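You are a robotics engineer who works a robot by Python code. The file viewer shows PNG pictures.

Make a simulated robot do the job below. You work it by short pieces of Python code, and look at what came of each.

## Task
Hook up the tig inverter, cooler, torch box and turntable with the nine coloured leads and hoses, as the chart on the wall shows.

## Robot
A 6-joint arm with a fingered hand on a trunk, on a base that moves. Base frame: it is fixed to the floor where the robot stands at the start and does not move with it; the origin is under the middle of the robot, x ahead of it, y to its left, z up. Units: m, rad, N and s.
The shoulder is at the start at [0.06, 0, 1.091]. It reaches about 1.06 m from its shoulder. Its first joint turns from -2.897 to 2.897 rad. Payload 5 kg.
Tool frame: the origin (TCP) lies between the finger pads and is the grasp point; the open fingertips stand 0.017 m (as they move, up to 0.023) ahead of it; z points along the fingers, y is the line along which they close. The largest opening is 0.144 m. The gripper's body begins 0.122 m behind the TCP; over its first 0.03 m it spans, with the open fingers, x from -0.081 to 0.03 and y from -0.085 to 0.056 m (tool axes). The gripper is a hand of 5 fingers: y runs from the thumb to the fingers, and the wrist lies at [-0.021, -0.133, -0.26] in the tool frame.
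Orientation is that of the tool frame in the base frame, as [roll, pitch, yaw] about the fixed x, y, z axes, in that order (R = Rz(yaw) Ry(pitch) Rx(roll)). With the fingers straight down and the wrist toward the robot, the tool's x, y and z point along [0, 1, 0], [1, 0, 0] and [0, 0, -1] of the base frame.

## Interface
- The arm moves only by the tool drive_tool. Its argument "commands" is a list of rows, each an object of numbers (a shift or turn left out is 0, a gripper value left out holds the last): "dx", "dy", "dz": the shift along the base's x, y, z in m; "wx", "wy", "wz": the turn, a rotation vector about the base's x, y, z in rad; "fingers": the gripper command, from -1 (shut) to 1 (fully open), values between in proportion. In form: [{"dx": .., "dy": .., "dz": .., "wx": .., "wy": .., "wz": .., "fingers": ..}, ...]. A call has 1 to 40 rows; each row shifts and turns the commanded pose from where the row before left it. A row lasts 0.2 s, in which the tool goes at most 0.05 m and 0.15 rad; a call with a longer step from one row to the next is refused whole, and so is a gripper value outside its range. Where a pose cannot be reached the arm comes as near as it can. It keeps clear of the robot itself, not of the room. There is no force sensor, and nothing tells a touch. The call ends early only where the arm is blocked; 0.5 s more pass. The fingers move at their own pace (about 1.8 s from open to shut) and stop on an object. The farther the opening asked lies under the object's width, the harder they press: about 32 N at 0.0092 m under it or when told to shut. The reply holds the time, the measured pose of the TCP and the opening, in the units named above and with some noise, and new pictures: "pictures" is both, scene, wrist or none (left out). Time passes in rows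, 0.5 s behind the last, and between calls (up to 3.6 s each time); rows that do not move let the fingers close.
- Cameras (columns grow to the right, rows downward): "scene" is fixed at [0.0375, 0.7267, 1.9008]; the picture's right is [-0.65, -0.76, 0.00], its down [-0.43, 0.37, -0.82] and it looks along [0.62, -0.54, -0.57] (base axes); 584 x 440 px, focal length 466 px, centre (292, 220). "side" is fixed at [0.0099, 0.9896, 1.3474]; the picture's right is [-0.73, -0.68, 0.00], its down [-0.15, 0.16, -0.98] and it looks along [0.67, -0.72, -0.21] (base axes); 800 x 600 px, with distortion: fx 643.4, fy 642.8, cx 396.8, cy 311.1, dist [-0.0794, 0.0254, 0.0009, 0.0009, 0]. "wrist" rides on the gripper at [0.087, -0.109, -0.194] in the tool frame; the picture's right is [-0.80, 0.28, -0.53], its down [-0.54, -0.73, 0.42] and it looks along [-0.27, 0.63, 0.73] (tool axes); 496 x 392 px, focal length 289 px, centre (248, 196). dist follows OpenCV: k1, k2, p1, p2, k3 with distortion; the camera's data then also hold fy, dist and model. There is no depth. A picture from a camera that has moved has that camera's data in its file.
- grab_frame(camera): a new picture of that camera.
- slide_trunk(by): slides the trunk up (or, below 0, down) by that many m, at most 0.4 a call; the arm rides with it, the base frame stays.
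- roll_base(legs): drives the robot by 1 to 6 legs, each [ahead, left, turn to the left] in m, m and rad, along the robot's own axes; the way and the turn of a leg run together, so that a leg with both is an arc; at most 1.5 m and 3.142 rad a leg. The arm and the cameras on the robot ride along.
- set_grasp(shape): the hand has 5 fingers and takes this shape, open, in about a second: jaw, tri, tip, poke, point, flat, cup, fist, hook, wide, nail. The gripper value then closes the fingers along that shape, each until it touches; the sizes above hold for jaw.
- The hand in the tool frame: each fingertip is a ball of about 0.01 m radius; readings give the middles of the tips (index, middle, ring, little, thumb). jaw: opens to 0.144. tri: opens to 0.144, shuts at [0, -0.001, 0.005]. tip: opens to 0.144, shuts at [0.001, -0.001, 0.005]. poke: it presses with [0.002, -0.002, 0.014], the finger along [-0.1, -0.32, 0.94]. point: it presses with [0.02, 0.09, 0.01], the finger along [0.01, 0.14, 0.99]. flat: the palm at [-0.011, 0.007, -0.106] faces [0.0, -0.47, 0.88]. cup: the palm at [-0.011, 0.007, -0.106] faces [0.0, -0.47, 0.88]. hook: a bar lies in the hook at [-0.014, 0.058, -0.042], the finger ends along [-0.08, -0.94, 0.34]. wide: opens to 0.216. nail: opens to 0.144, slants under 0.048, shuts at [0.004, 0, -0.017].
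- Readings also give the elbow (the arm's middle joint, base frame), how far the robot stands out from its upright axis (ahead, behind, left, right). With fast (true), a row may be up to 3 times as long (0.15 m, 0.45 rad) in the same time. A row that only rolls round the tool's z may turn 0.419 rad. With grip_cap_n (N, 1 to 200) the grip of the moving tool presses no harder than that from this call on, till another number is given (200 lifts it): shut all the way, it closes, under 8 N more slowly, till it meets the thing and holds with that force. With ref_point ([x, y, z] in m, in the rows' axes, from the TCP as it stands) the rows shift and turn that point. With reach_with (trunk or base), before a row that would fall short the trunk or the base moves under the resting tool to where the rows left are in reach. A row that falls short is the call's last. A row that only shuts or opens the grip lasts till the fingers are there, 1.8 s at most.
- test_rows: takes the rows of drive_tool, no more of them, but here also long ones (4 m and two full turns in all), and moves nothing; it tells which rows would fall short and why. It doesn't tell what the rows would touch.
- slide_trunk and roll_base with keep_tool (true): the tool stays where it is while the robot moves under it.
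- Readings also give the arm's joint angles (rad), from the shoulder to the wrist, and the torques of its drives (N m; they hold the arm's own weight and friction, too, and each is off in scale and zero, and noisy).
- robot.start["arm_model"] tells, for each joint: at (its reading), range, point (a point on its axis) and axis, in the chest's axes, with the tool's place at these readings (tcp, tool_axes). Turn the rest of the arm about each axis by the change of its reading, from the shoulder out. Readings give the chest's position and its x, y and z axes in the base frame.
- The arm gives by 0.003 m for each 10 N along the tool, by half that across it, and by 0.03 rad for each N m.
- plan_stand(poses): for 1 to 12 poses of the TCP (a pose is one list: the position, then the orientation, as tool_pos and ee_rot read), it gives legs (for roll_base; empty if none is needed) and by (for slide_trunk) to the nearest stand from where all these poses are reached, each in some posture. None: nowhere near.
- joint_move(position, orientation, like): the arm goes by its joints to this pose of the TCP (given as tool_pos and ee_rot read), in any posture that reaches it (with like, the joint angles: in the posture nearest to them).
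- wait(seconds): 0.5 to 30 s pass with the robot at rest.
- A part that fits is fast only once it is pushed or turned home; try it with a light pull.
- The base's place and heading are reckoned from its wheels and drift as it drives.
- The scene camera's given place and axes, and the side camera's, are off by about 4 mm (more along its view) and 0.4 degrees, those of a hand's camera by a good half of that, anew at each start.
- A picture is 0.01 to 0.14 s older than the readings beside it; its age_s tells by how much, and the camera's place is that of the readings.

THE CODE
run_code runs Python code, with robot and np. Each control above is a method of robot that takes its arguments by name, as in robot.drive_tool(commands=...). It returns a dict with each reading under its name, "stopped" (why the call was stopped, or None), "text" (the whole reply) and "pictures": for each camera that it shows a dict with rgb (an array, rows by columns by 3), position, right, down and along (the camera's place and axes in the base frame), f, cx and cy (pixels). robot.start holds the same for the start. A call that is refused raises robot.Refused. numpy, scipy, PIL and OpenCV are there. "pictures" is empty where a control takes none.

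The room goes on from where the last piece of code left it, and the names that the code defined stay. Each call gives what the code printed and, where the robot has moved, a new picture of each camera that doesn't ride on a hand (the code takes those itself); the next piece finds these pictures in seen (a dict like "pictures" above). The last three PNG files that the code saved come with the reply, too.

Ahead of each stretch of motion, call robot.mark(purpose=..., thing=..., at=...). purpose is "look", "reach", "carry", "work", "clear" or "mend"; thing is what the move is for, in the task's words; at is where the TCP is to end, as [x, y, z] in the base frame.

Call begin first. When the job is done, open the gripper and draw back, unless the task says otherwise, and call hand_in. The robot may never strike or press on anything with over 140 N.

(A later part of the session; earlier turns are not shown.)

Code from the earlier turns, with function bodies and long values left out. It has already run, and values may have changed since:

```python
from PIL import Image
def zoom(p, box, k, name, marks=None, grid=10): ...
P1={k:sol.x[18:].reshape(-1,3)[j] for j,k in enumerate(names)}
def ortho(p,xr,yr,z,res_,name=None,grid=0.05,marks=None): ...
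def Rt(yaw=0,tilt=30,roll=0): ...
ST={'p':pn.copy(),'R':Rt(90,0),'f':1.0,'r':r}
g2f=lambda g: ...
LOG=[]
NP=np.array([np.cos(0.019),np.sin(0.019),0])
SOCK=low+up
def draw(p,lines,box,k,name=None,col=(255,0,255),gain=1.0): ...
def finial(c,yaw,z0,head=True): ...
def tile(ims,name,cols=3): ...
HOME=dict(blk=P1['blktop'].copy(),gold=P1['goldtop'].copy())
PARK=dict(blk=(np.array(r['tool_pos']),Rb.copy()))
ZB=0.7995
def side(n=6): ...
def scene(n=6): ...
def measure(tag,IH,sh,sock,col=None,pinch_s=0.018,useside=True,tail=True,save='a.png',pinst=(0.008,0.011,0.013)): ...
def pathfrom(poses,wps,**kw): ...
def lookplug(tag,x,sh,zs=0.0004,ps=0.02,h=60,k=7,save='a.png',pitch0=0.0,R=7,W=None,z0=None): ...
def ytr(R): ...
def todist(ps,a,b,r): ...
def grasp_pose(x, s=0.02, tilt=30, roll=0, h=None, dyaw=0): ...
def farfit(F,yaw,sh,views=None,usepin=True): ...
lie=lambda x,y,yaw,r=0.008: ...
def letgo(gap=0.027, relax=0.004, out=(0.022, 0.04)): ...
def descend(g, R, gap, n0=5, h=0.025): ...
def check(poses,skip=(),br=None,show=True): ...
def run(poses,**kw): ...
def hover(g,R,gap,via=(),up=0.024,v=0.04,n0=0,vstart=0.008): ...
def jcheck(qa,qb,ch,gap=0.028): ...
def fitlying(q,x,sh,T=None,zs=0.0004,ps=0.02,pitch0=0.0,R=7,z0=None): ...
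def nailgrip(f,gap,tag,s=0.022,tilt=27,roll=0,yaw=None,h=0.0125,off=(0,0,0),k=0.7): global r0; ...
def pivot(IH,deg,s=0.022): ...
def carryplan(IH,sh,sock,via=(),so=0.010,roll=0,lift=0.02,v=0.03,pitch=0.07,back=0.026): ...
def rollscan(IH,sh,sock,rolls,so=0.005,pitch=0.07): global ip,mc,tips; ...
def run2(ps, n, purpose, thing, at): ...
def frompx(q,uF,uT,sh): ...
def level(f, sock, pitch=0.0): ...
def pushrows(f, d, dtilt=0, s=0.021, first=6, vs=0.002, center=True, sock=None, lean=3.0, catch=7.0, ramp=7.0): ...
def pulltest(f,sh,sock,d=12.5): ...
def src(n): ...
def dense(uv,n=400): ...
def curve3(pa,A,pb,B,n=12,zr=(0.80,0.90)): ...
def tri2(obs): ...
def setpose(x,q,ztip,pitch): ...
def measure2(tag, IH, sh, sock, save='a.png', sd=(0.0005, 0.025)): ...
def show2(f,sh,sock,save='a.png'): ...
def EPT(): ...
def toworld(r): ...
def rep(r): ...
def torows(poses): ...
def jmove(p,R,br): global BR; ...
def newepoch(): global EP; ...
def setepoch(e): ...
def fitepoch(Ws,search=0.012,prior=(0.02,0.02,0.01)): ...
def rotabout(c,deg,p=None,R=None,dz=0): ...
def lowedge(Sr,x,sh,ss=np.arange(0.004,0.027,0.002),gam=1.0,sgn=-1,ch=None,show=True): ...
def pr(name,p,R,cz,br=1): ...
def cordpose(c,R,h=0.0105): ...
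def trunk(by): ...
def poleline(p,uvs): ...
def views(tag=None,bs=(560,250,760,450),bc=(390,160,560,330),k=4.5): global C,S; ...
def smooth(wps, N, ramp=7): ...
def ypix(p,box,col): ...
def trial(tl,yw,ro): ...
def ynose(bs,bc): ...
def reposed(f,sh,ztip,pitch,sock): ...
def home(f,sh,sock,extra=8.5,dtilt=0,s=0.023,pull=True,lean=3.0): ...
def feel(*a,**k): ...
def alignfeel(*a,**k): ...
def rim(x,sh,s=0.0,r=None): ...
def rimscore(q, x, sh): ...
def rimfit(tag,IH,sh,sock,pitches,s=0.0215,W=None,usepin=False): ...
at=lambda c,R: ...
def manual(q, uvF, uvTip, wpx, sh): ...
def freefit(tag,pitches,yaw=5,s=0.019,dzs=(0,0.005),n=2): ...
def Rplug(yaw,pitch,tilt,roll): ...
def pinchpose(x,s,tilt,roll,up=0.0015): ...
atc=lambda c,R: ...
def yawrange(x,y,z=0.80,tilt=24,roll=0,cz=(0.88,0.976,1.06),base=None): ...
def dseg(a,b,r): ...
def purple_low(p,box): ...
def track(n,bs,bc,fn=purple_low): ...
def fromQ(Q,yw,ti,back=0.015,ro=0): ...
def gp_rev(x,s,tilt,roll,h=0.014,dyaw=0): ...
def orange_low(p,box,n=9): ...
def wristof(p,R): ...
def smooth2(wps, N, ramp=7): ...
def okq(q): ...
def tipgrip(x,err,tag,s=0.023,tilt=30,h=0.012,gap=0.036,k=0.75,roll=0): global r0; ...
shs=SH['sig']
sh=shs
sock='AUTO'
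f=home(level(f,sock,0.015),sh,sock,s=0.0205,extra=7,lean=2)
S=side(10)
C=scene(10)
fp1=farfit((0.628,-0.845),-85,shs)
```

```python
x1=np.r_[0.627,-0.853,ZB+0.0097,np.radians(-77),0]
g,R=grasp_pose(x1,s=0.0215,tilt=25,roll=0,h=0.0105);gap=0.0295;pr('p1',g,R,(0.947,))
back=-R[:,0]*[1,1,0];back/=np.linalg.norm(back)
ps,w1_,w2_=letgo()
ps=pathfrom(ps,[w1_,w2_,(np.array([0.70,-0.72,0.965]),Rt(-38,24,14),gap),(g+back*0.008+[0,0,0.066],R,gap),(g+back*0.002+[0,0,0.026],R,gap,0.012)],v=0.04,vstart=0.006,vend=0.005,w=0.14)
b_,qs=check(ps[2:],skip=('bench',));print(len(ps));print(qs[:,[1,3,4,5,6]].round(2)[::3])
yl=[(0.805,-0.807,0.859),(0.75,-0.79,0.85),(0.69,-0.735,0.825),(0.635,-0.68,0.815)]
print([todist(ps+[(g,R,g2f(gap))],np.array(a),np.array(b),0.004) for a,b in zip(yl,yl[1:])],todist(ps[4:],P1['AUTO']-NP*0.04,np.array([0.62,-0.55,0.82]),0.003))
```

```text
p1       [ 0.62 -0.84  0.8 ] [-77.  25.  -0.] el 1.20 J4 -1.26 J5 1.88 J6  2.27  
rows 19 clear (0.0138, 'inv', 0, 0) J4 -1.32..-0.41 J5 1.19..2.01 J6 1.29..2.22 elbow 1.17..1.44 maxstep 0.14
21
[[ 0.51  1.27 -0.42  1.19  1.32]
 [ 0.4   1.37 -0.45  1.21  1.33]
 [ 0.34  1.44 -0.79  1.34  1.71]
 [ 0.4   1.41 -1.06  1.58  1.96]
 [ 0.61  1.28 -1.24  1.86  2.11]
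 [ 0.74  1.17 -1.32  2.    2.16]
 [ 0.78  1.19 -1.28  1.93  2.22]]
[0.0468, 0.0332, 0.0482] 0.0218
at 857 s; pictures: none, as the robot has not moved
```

```python
robot.mark(purpose='clear',thing='purple lead plug in INVERTER AUTO',at=[round(float(v),3) for v in ps[4][0]])
r=run2(ps,5,'reach','last plug of the purple lead',g)
f=lookplug('p1_h2',x1,sh,h=60,k=7,R=10)
Image.fromarray(f['W']['rgb']).resize((992,784),Image.BICUBIC).save('b.png')
```

```text
t 859.0 pos [0.8027, -0.5777, 0.9452] err mm [-0.2  1.4  1. ] rot err [-0.001  0.001  0.001] gap 0.0289 stopped None
t 862.5 pos [0.6228, -0.8337, 0.8196] err mm [-0.7 -0.3 -2.5] rot err [ 0.004  0.002 -0.   ] gap 0.029 stopped None
plug [ 0.626  -0.8521  0.8093 -1.3258 -0.0144] yaw -76.0 moved [-1.   0.9  0.1] [0.18] arm err [ 1.1 -0.2 -2.4]
at 862 s; pictures: scene, side, a.png, b.png
```

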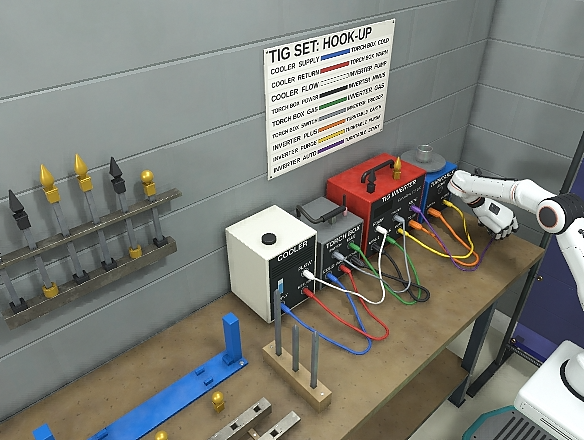

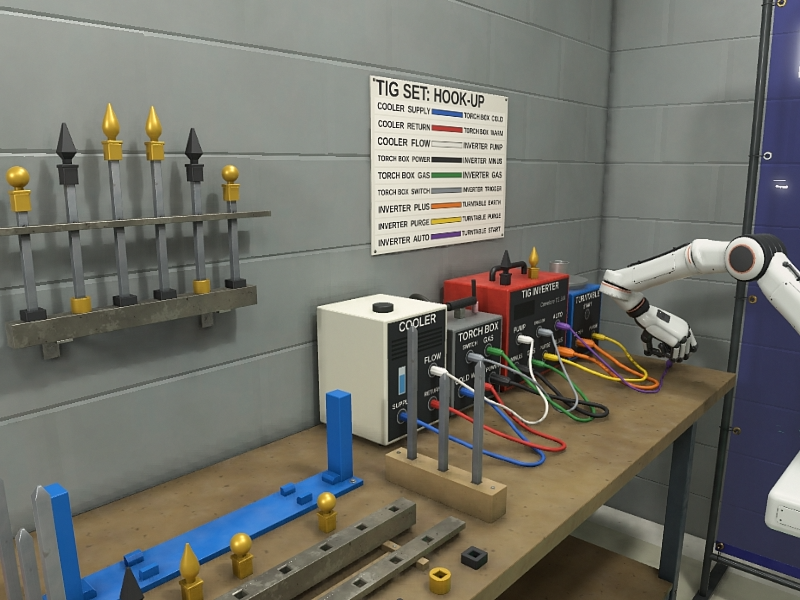

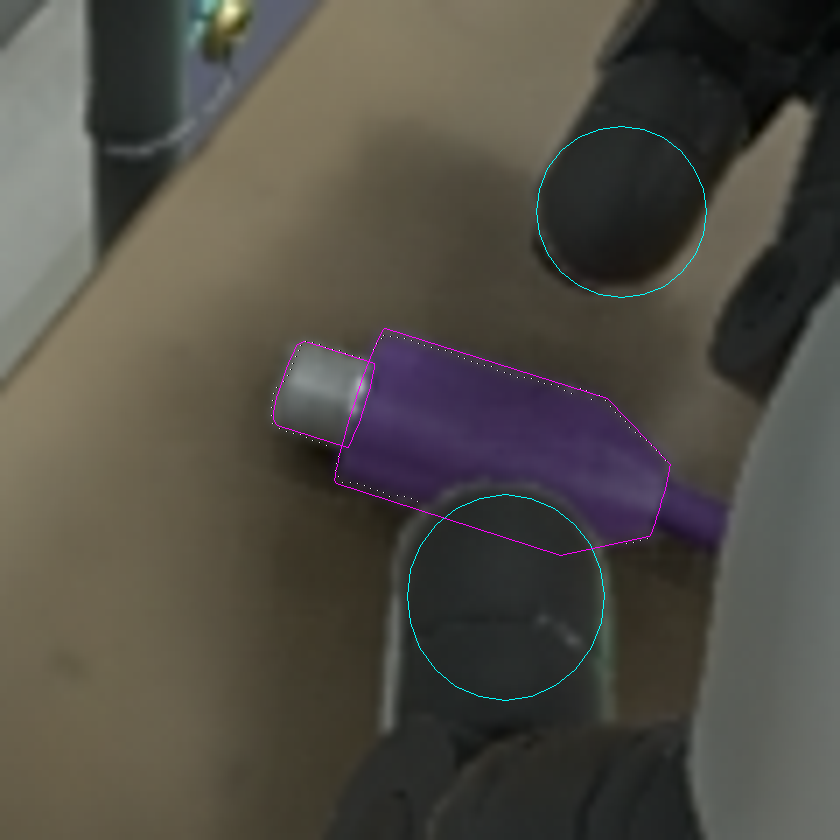

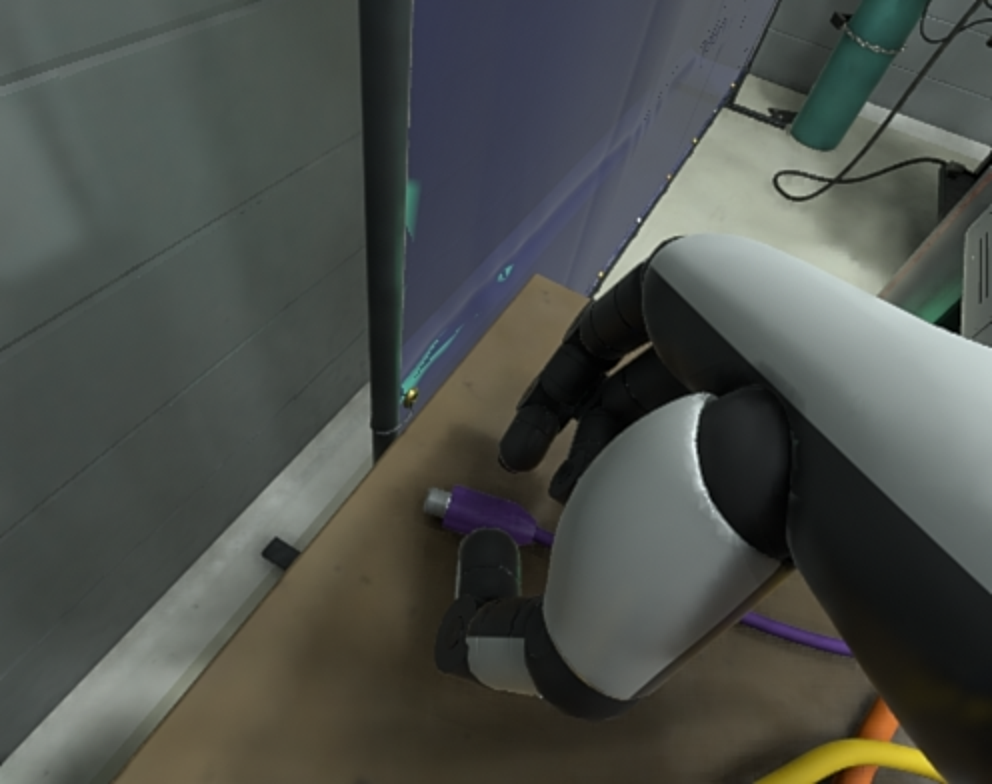

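```python
fg=nailgrip(f,gap,'p1_g2',s=0.022,tilt=25,roll=0,yaw=-76,h=0.0102)
```

```text
rows 4 clear (0.076, 'inv', 62, 0) J4 -1.27..-1.25 J5 1.85..1.90 J6 2.25..2.28 elbow 1.21..1.23 maxstep 0.03
t 865.0 pos [0.6214, -0.8339, 0.7943] err mm [-0.4  0.  -0.7] rot err [ 0.006  0.004 -0.003] gap 0.0146 stopped None
tips [[0.0041, 0.0159, -0.0161], [0.0028, -0.0199, -0.0184]] force [ 0.7 -0.7  0. ]
plug [ 0.628  -0.8518  0.8095 -1.2925 -0.0068] yaw -74.1 moved [2.  0.3 0.2] [0.27] arm err [ 0.  -0.4 -0.4]
tips over bench mm [11.4 12.9]
IH [23.  -1.8 -5.8] [ 0.9049 -0.0365  0.424 ]
at 865 s; pictures: scene, side, a.png
```

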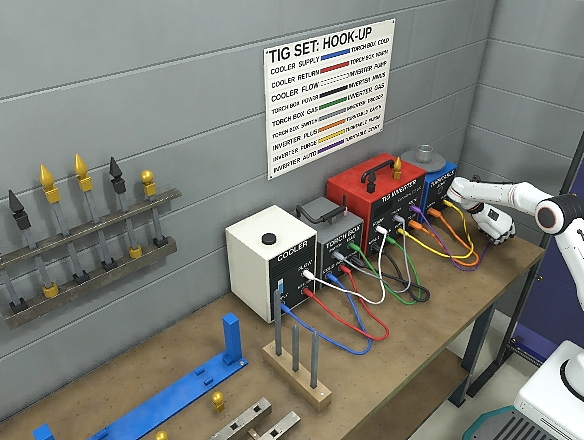

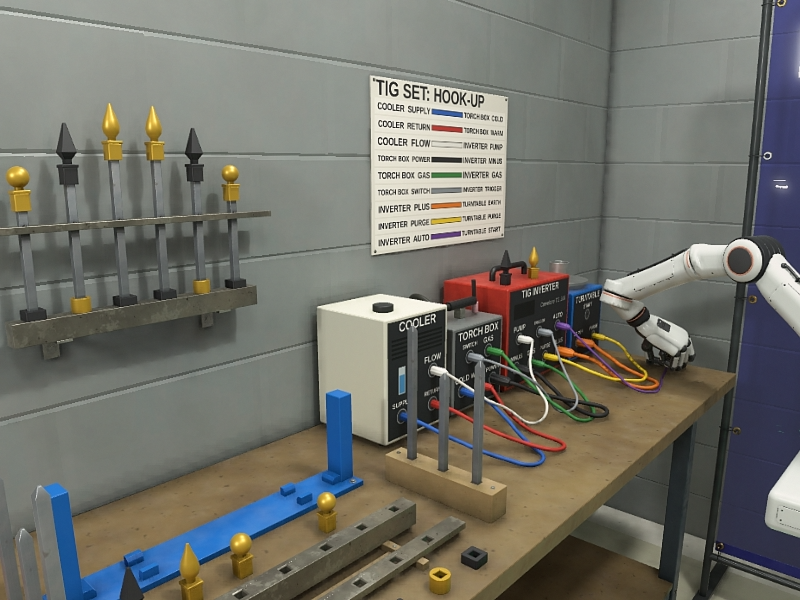

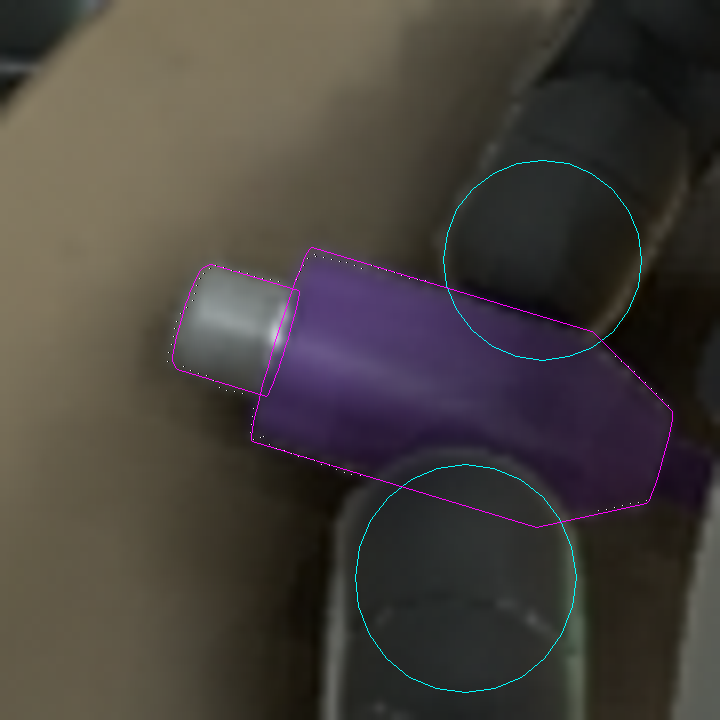

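```python
sock='START';IH=pivot(fg['IH'],3,0.022)
rollscan(IH,sh,sock,(22,26,30),so=0.010,pitch=0.02)
via=[((0.65,-0.825,0.875),Rt(-60,25,6)),((0.715,-0.785,0.935),Rt(-22,24,20))]
ps=carryplan(IH,sh,sock,via=via,so=0.010,roll=28,pitch=0.03,v=0.026,back=0.035)
pe=[(p,R_,g2f(0.012)) for p,R_,_ in ps]+[(ps[-1][0]+NP*0.024,ps[-1][1],g2f(0.027))]
print([todist(pe,P1[k],P1[k]-NP*0.055,0.011) for k in('TPURGE','EARTH','AUTO')],[todist(pe,np.array(a),np.array(b),0.004) for a,b in zip(yl,yl[1:])])
```

```text
22 [-1.  22.5 21.9] side [ 2.6  1.1 -0.4 -2.4  9.  13.4] scene [-2.1 -4.6]
rows 1 clear (0.0106, 'turn', 8, 0) J4 -0.52..-0.52 J5 1.26..1.26 J6 1.09..1.09 elbow 0.96..0.96 maxstep 0.00
26 [-1.  22.4 25.9] side [ 5.4  4.1  2.6 -0.5  9.2 13.4] scene [-2.8 -5.3]
rows 1 clear (0.0106, 'turn', 8, 0) J4 -0.46..-0.46 J5 1.32..1.32 J6 1.02..1.02 elbow 0.90..0.90 maxstep 0.00
30 [-0.9 22.2 29.9] side [ 8.4  6.8  4.9  1.3  9.5 13.4] scene [-2.6 -5.1]
rows 1 clear (0.0106, 'turn', 0, 0) J4 -0.41..-0.41 J5 1.39..1.39 J6 0.96..0.96 elbow 0.84..0.84 maxstep 0.00
end [ 0.8114 -0.7516  0.9191] [-0.6 22.9 27.9]
rows 18 clear (0.0105, 'turn', 0, 17) J4 -1.26..-0.36 J5 1.14..1.85 J6 1.00..2.23 elbow 0.89..1.45 maxstep 0.17
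[0.0405, 0.0662, 0.0907] [0.0492, 0.0407, 0.0517]
at 865 s; pictures: none, as the robot has not moved
```

```python
robot.mark(purpose='carry',thing='purple lead plug to TURNTABLE START',at=[round(float(v),3) for v in ps[-1][0]])
r=run(ps,grip_cap_n=200)
f=measure('p1_m1',IH,sh,sock,useside=False,pinch_s=0.022)
_=lowedge(f['S'],f['x'],sh,ch=(0.5,-1,0.5))
```

```text
t 869.2 pos [0.8117, -0.7527, 0.9186] err mm [ 0.3 -1.1 -0.5] rot err [-0.001  0.003 -0.001] gap 0.0115 stopped None
photo reg n 984 ex [ 0.4 -0.8  0.4 -0.5 -0.2  0.6] corr 0.962
wrist only [-8.1  0.1 -2. ] [ 1.3 -2.7] [0.1] 53.7
tool tilt 20.2 fingers [[0.0041, 0.0151, -0.0159], [0.0035, -0.0183, -0.0177]] arm err [ 1.3 -0.9  0.7]
[-0.5 -0.7 -1.  -1.7 -2.2 -2.4 -2.3 -2.  -1.8 -1.7 -1.4 -1. ] at face -1.1 mm, pitch corr 1.6 deg, mean -1.6
at 869 s; pictures: scene, side, a.png
```

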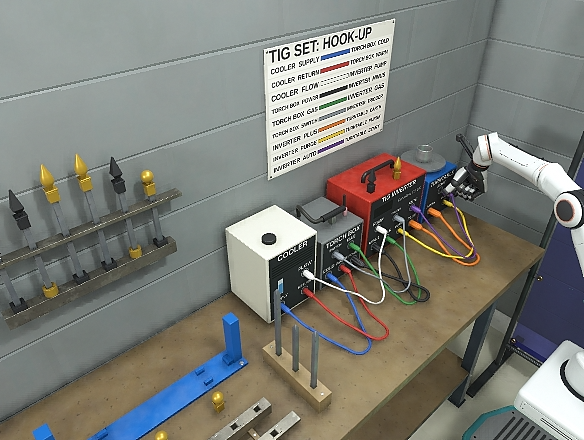

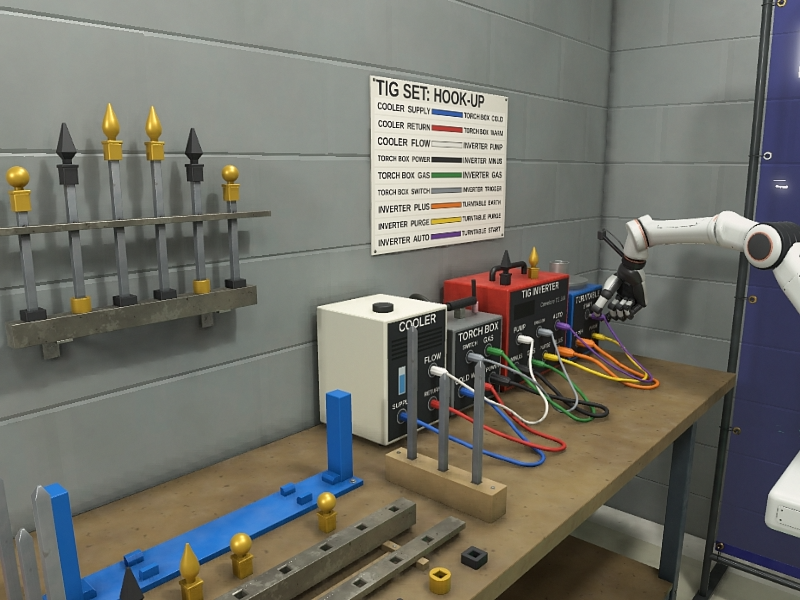

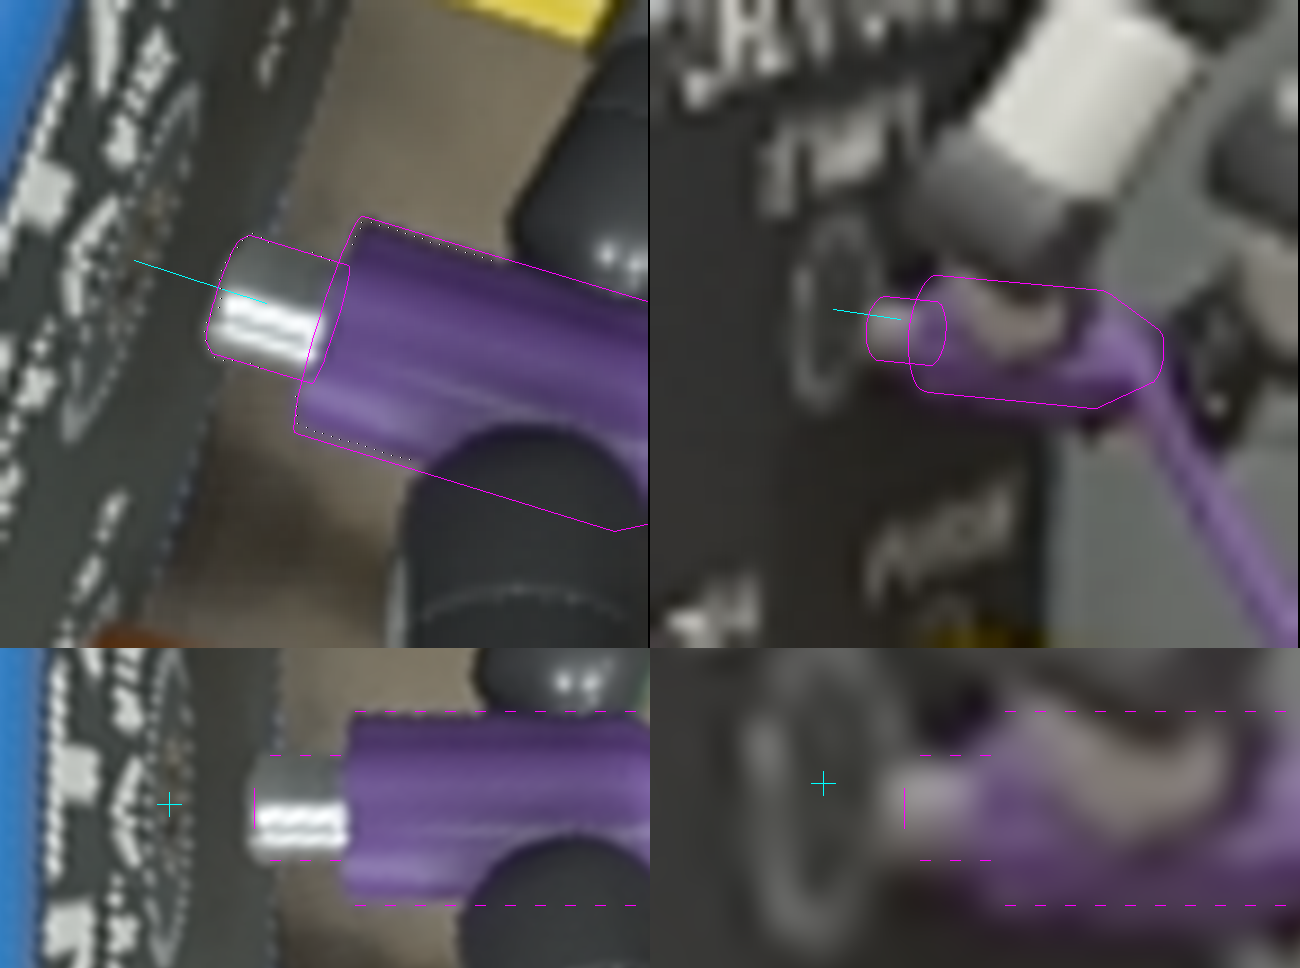

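```python
g_=reposed(f,sh,-2.5,-1.0,sock);lowedge(f['S'],g_['x'],sh,ch=(0.5,-1,0.5))
robot.mark(purpose='work',thing='push purple lead plug into TURNTABLE START',at=[round(float(v),3) for v in ST['p']+NP*0.018])
f=feel(g_,sh,sock,dy=-0.1,dz=2.6,depth=3.4)
```

```text
tip [-8.1  0.1 -2.5] [ 1.3 -1. ]
[ 0.4  0.3 -0.  -0.6 -1.  -1.2 -1.1 -0.8 -0.5 -0.4 -0.   0.5] at face -0.3 mm, pitch corr 0.3 deg, mean -0.4
t 871.3 pos [0.8242, -0.7534, 0.922] err mm [ 1.3 -1.8  0.3] rot err [0.002 0.003 0.001] gap 0.0122 stopped None
photo reg n 350 ex [ 0.8 -0.5  0.  -0.4 -0.3 -0. ] corr 0.894
face-socket [-6.6 -0.2  0.1] tip [ 2.9  0.6 -0.1] face if no slip [-6.3 -1.3 -0.1] [ 4.5 -1.3] [0.12]
fingers [[0.0056, 0.0144, -0.0161], [0.003, -0.0179, -0.018]] arm err [ 1.2 -1.9  0.4] force [-2.8 -0.3 -0.7]
at 871 s; pictures: scene, side, a.png
```

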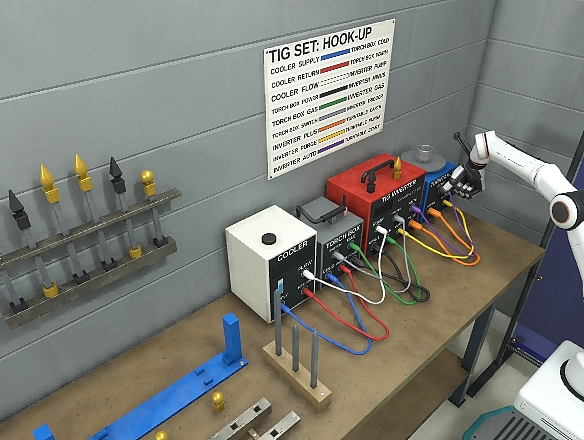

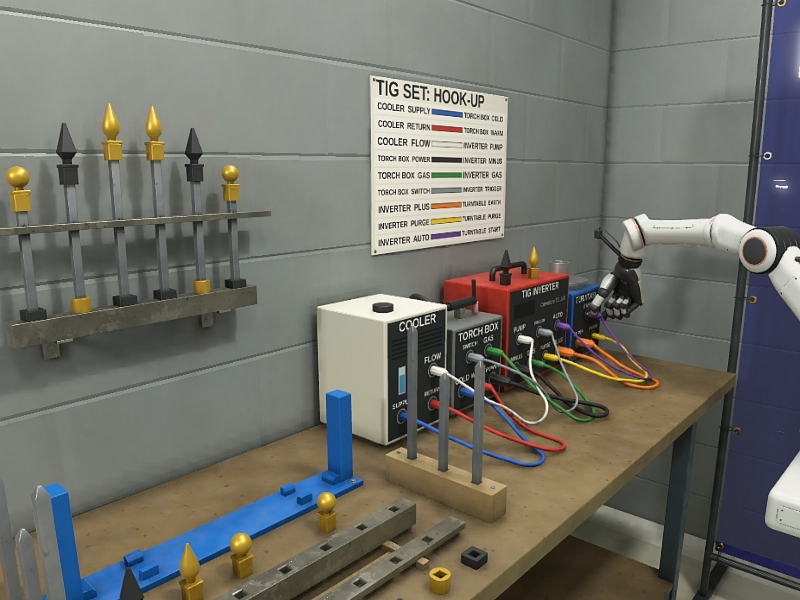

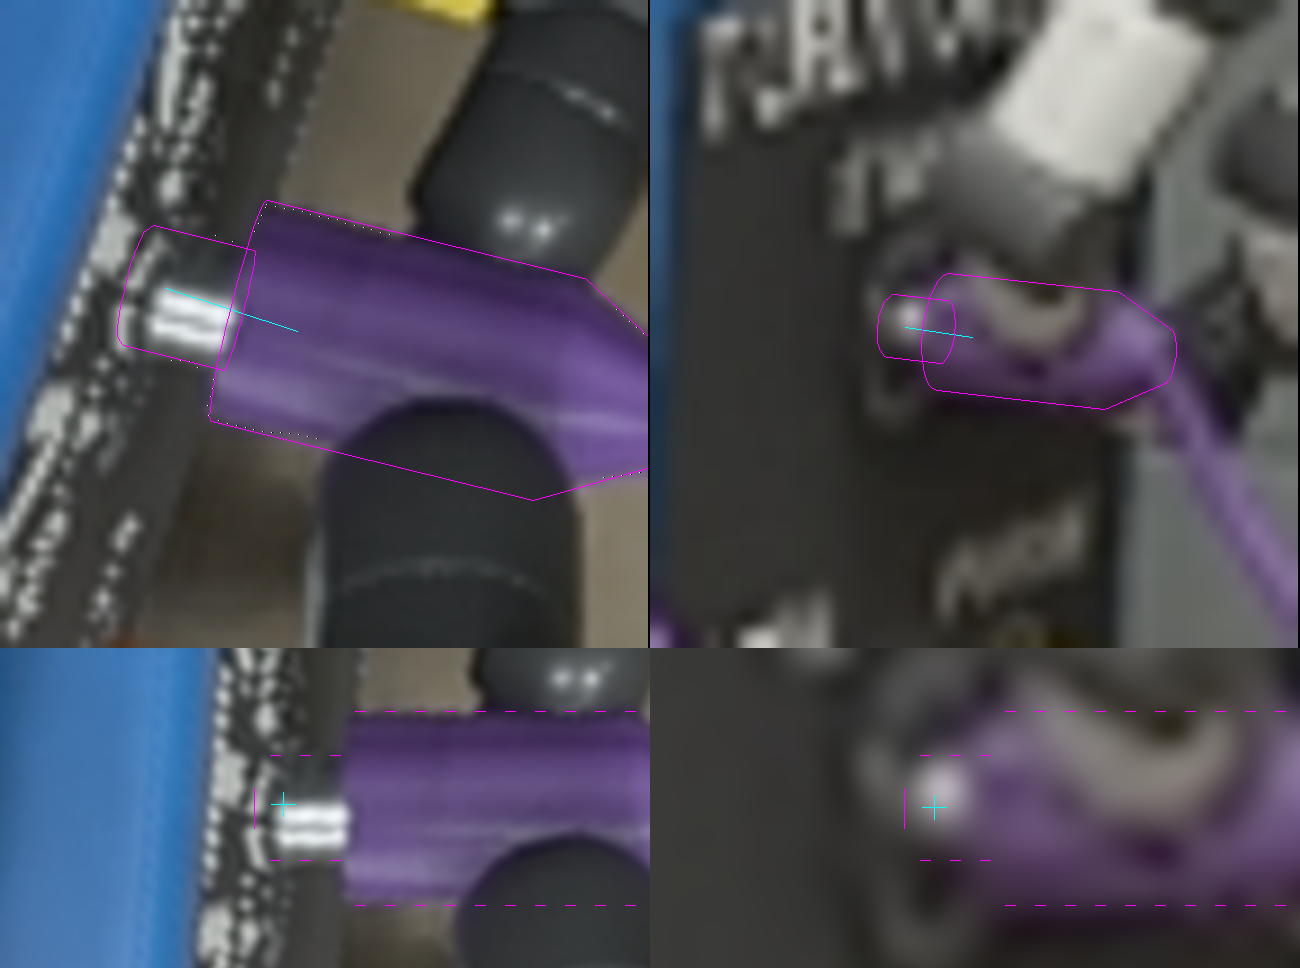

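```python
f=home(level(f,sock,-0.01),sh,sock,s=0.022,extra=7,lean=2)
```

```text
push [13.6  3.3  1. ] standing lag 0.0
t 873.1 pos [0.8318, -0.7526, 0.9217] err mm [-4.7 -4.5 -1. ] rot err [ 0.006  0.003 -0.009] gap 0.0119 stopped None
face-socket [-0.9  0.2 -0.1] tip [ 8.7  0.8 -0.2] face if no slip [ 1.1  0.8 -0.1] [ 3.3 -0.1] [0.06]
fingers [[0.0036, 0.0147, -0.015], [0.0015, -0.0169, -0.0191]] arm err [-4.6 -4.  -0.8] force [-19.5  -0.8  -4.6]
t 874.1 pos [0.8277, -0.752, 0.9215] err mm [-0.1 -2.   0. ] rot err [ 0.001  0.002 -0.003] gap 0.0113 stopped None
face-socket [-1.1  0.2 -2.2] tip [ 8.5  0.7 -2.2] face if no slip [-3.3  0.9 -2.2] [3.  0.1] [0.08]
fingers [[0.0073, 0.0151, -0.0162], [0.0031, -0.0172, -0.0192]] arm err [ 1.7 -1.7 -1.6] force [-1.1 -2.  -2.3]
at 874 s; pictures: scene, side, b.png, a.png
```

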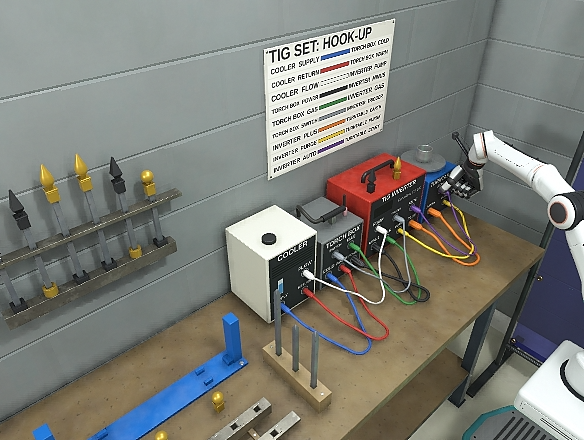

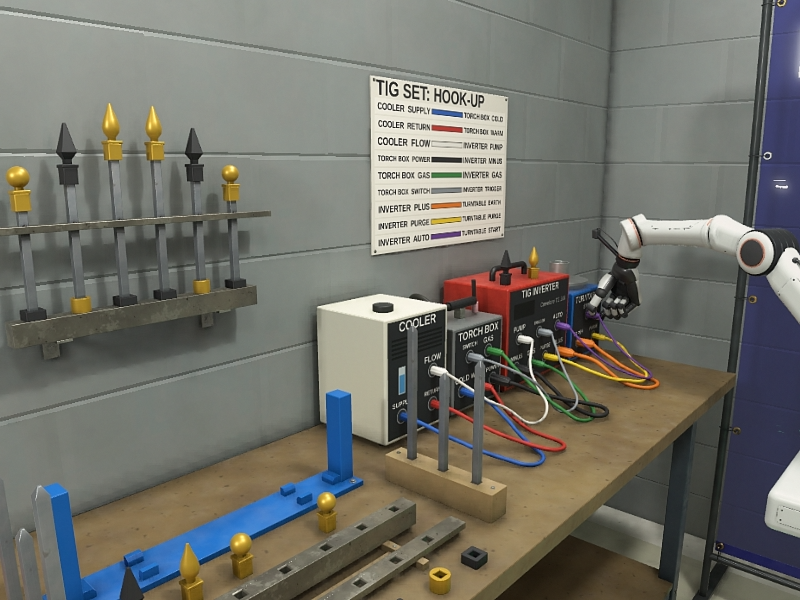

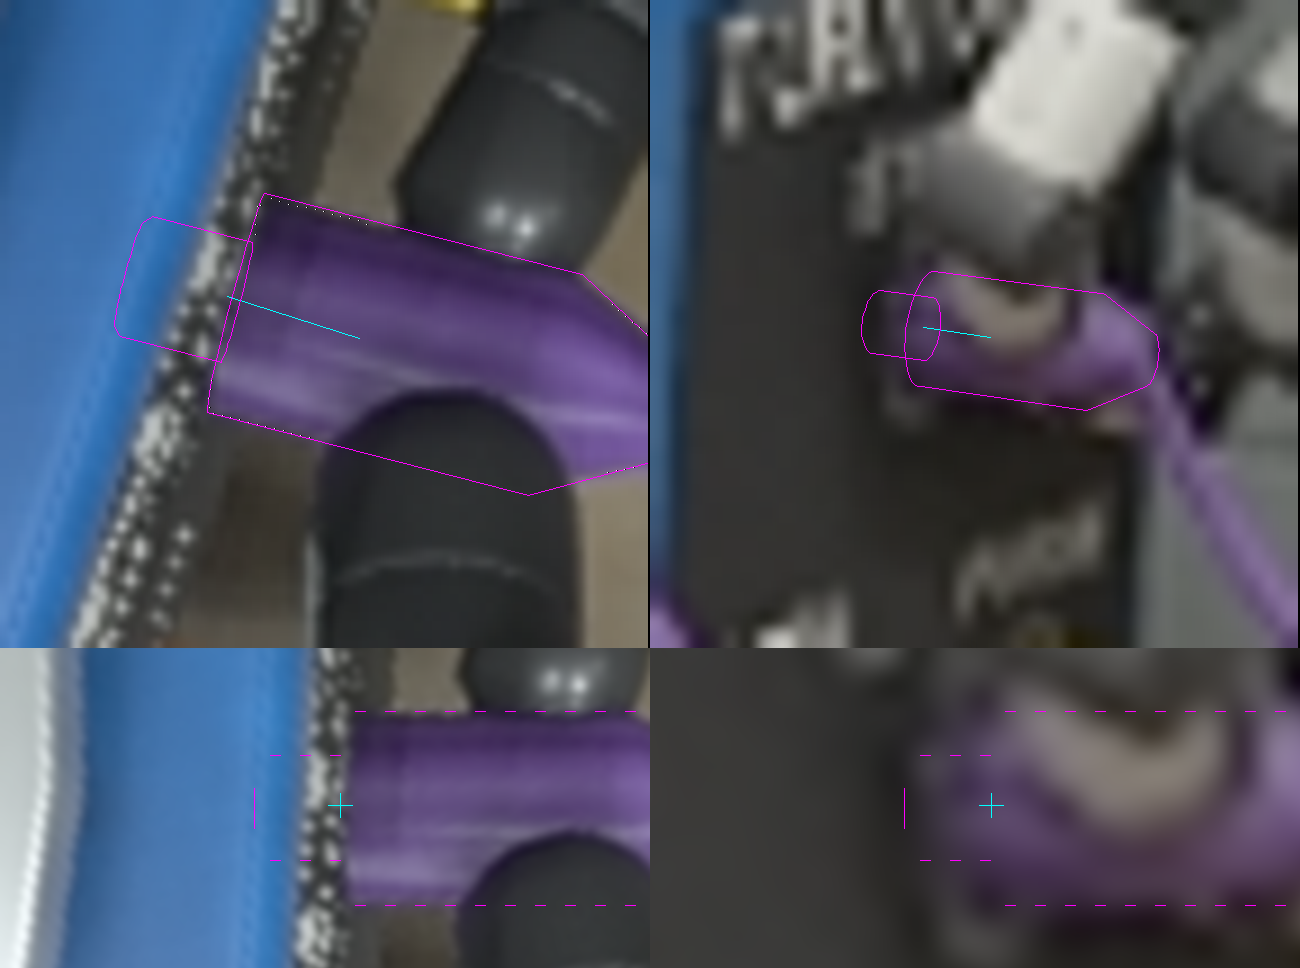

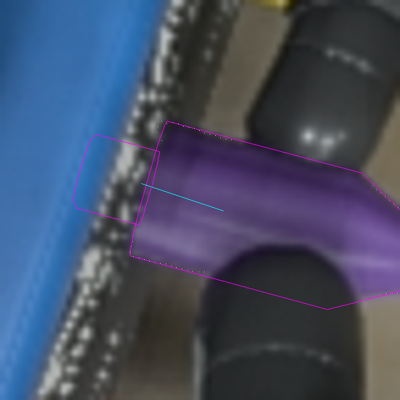

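```python
print(HOME);print({k:(v[0].round(4),ytr(v[1])) if isinstance(v,tuple) else v for k,v in PARK.items()})
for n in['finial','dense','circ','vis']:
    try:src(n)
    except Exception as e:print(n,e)
print([ (i,w['tag']) for i,w in enumerate(LOG)][:40])
print([k for k in P1 if k not in SOCK],{k:P1[k].round(3) for k in P1 if k not in SOCK})
```

```text
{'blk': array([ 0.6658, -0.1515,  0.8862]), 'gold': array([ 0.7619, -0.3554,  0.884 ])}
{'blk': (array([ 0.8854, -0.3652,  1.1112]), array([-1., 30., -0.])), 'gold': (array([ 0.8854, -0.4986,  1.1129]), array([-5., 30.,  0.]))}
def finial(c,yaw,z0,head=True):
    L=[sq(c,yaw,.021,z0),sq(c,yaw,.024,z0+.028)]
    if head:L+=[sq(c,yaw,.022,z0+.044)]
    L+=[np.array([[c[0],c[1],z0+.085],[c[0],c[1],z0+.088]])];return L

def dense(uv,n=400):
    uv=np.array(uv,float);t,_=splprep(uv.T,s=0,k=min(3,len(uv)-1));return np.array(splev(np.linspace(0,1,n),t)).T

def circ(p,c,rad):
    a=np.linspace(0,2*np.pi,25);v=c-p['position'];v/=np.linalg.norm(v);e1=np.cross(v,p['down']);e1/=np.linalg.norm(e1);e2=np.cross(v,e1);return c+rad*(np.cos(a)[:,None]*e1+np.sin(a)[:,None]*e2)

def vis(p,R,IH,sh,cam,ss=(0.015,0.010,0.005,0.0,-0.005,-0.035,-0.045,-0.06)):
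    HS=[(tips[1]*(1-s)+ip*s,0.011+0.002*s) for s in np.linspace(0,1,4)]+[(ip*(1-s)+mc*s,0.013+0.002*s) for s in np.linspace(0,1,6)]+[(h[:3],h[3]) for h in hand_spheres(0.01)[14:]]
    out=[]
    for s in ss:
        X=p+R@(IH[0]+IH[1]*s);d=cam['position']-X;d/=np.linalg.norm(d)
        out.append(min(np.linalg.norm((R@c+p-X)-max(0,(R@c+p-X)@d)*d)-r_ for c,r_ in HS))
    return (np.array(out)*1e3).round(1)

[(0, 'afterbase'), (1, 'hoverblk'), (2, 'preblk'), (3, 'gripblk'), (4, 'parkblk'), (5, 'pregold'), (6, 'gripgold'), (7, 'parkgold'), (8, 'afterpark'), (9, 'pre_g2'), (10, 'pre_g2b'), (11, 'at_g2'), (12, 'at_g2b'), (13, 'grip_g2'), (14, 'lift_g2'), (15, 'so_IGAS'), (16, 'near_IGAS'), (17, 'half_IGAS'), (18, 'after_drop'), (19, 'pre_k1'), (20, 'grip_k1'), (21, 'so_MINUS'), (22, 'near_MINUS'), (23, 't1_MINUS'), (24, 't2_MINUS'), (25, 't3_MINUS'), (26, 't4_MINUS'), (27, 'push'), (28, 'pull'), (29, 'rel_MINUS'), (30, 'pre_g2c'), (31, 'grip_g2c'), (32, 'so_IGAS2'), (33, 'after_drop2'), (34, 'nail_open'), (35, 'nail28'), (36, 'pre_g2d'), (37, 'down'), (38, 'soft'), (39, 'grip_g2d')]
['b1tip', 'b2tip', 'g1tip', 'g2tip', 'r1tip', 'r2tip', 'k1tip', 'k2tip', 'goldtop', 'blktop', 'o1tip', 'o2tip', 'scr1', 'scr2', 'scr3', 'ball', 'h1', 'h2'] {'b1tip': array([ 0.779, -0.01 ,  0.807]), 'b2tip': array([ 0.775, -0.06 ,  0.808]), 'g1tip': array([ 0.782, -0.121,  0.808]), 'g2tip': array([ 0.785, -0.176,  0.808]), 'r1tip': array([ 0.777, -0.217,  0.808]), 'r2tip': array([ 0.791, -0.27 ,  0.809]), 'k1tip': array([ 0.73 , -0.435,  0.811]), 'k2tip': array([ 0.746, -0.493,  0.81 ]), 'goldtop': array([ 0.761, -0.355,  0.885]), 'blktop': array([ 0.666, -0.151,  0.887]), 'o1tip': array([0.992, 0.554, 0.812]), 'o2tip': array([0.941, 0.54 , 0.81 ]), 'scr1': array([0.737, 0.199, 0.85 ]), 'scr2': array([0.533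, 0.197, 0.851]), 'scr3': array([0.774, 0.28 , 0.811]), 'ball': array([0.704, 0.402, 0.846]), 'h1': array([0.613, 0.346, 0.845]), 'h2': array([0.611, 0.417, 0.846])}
at 874 s; pictures: none, as the robot has not moved
```

```python
ims=[Image.fromarray(LOG[i]['rgb']) for i in(2,3,4,5,6,7)];tile(ims,'a.png',3)
S=side(12);C=scene(12)
HB=np.array([0.6658,-0.1515,0]);HG=np.array([0.7612,-0.3547,0])
def ring(c,r,z=ZB):a=np.linspace(0,2*np.pi,40);return np.c_[c[0]+r*np.cos(a),c[1]+r*np.sin(a),np.full(40,z)]
L=[ring(HB,0.05),ring(HG,0.05)]+finial(HB,0,ZB)+finial(HG,-31,ZB)
draw(S,L,(440,325,640,475),6,'b.png');draw(C,L,(300,220,460,350),7,'c.png')
print(LOG[3]['r']['fingertips'],LOG[3]['r']['finger_gap'],LOG[3]['r']['tool_pos'],LOG[6]['r']['fingertips'],LOG[6]['r']['finger_gap'],LOG[6]['r']['tool_pos'],ytr(LOG[3]['cmd'][1]),ytr(LOG[6]['cmd'][1]))
```

```text
[[0.0019, 0.0132, 0.0056], [-0.0114, -0.0058, -0.0707], [-0.0356, -0.01, -0.0829], [-0.0504, -0.011, -0.0911], [0.0006, -0.0194, 0.0044]] 0.016 [0.6631, -0.151, 0.8397] [[0.0015, 0.0174, 0.006], [-0.0121, -0.0061, -0.075], [-0.0344, -0.0109, -0.0867], [-0.0508, -0.0102, -0.0934], [0.0, -0.0205, 0.0043]] 0.0183 [0.7581, -0.3543, 0.8443] [-1. 30. -0.] [-5. 30.  0.]
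at 874 s; pictures: a.png, b.png, c.png
```

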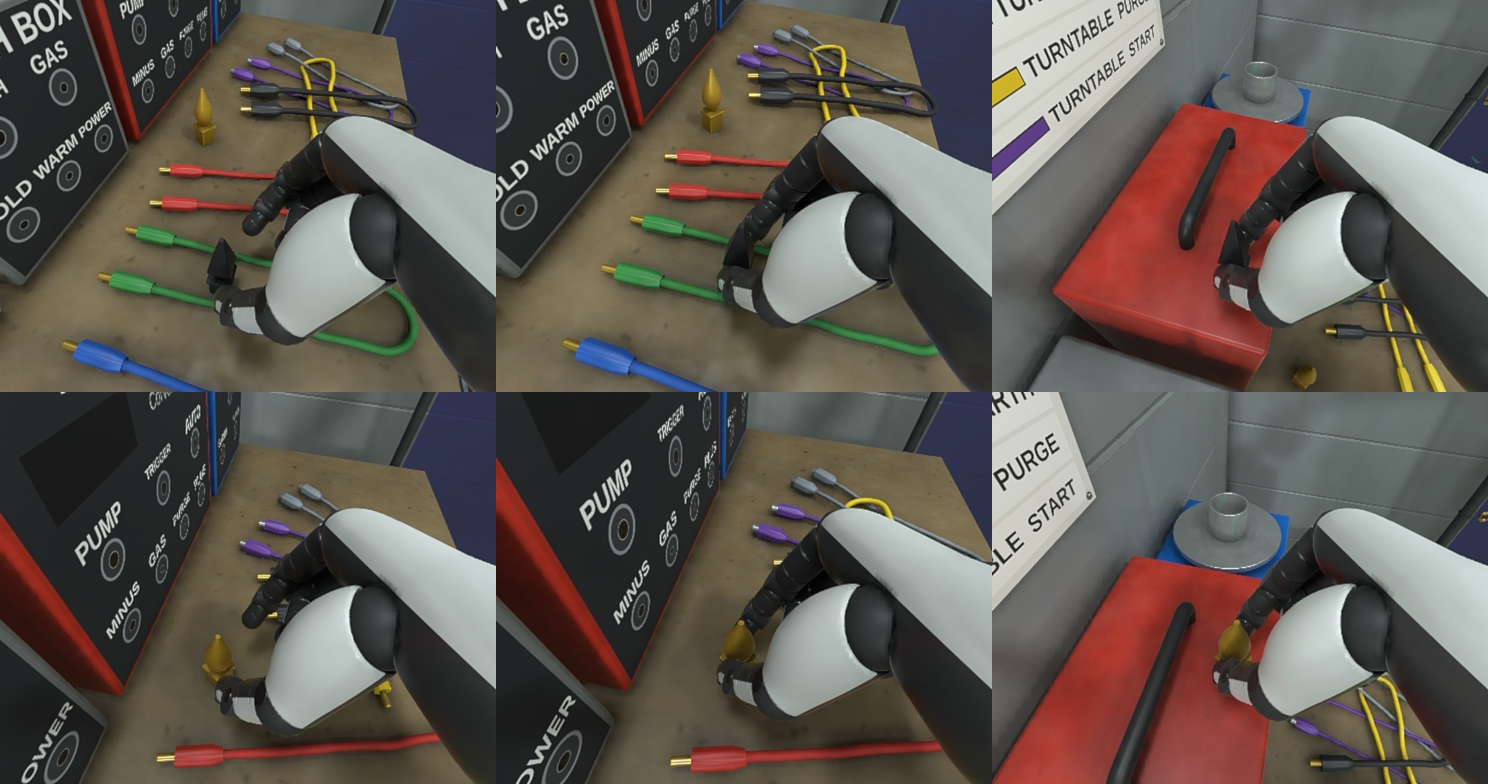

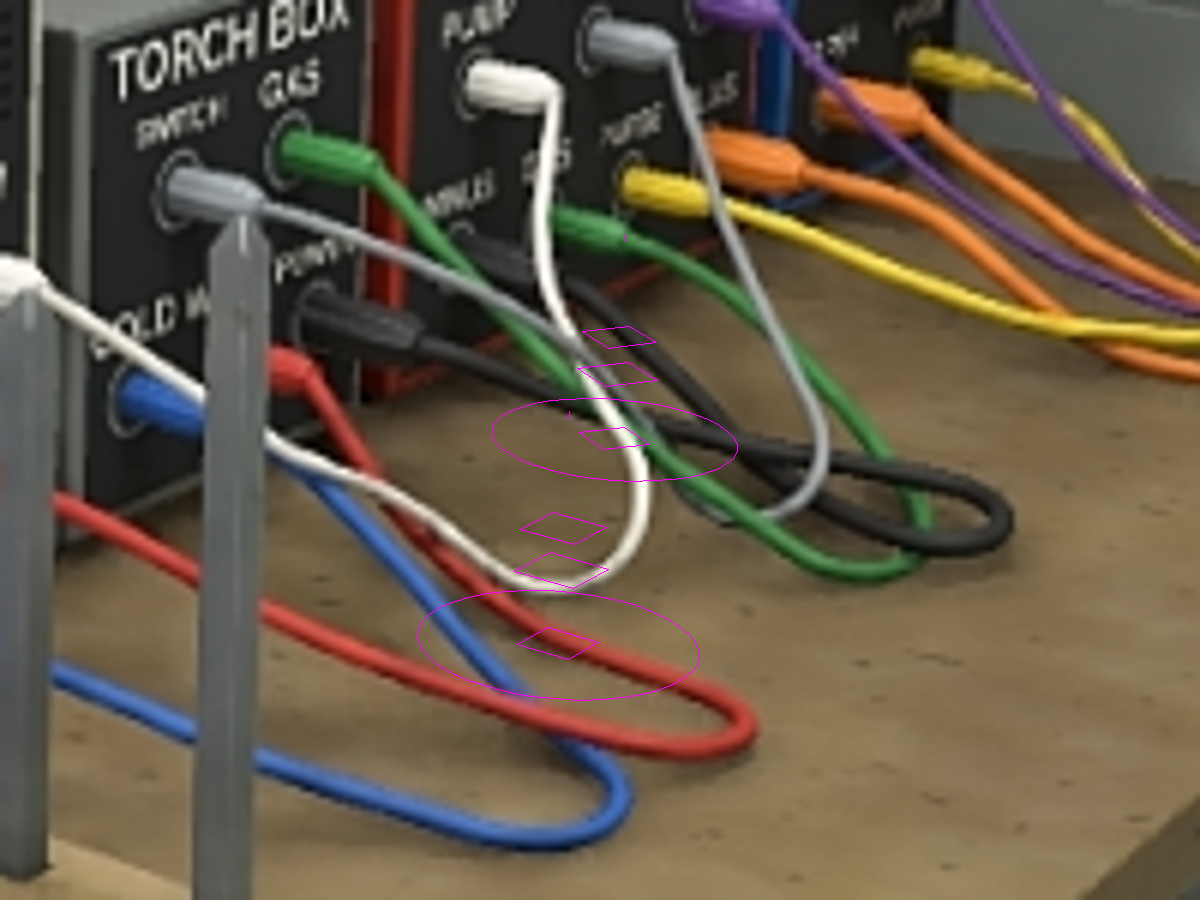

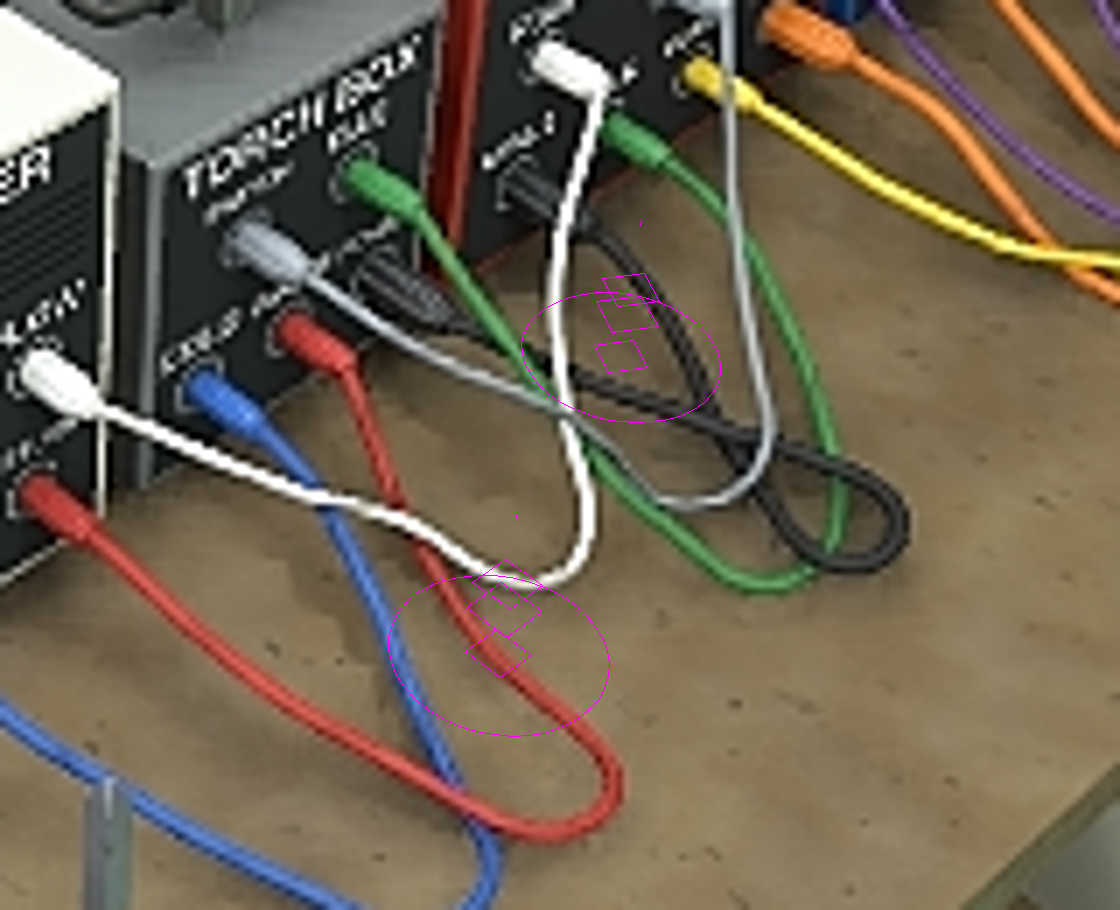

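```python
S=side(10);C=scene(10)
print([(i,x.get('tag')) for i,x in enumerate(LOG)][:12],[(i,x.get('tag')) for i,x in enumerate(LOG)][-25:])
Image.fromarray(S['rgb']).resize((1600,1200),Image.BICUBIC).save('S.png')
ims=[ortho(C,(0.5,0.9),(-0.55,0.0),ZB+0.004,0.0005,marks=[HB,HG])]
ims[0].save('oC.png')
ortho(S,(0.5,0.9),(-0.55,0.0),ZB+0.004,0.0005,'oS.png',marks=[HB,HG])
print(S['position'],C['position'])
```

```text
[(0, 'afterbase'), (1, 'hoverblk'), (2, 'preblk'), (3, 'gripblk'), (4, 'parkblk'), (5, 'pregold'), (6, 'gripgold'), (7, 'parkgold'), (8, 'afterpark'), (9, 'pre_g2'), (10, 'pre_g2b'), (11, 'at_g2')] [(240, 'oB_g'), (241, 'oB_m1'), (242, 't1_EARTH'), (243, 't2_EARTH'), (244, 'pull_EARTH'), (245, 'y1_h'), (246, 'y1_g'), (247, 'y1_m1'), (248, 'y1_m2'), (249, 't1_TPURGE'), (250, 't2_TPURGE'), (251, 'pull_TPURGE'), (252, 'p2_h'), (253, 'p2_g'), (254, 'p2_m1'), (255, 'p2_m2'), (256, 't1_AUTO'), (257, 't2_AUTO'), (258, 'pull_AUTO'), (259, 'p1_h2'), (260, 'p1_g2'), (261, 'p1_m1'), (262, 't1_START'), (263, 't2_START'), (264, 'pull_START')]
[0.0041 0.9982 1.3476] [0.0345 0.7284 1.8985]
at 874 s; pictures: S.png, oC.png, oS.png
```

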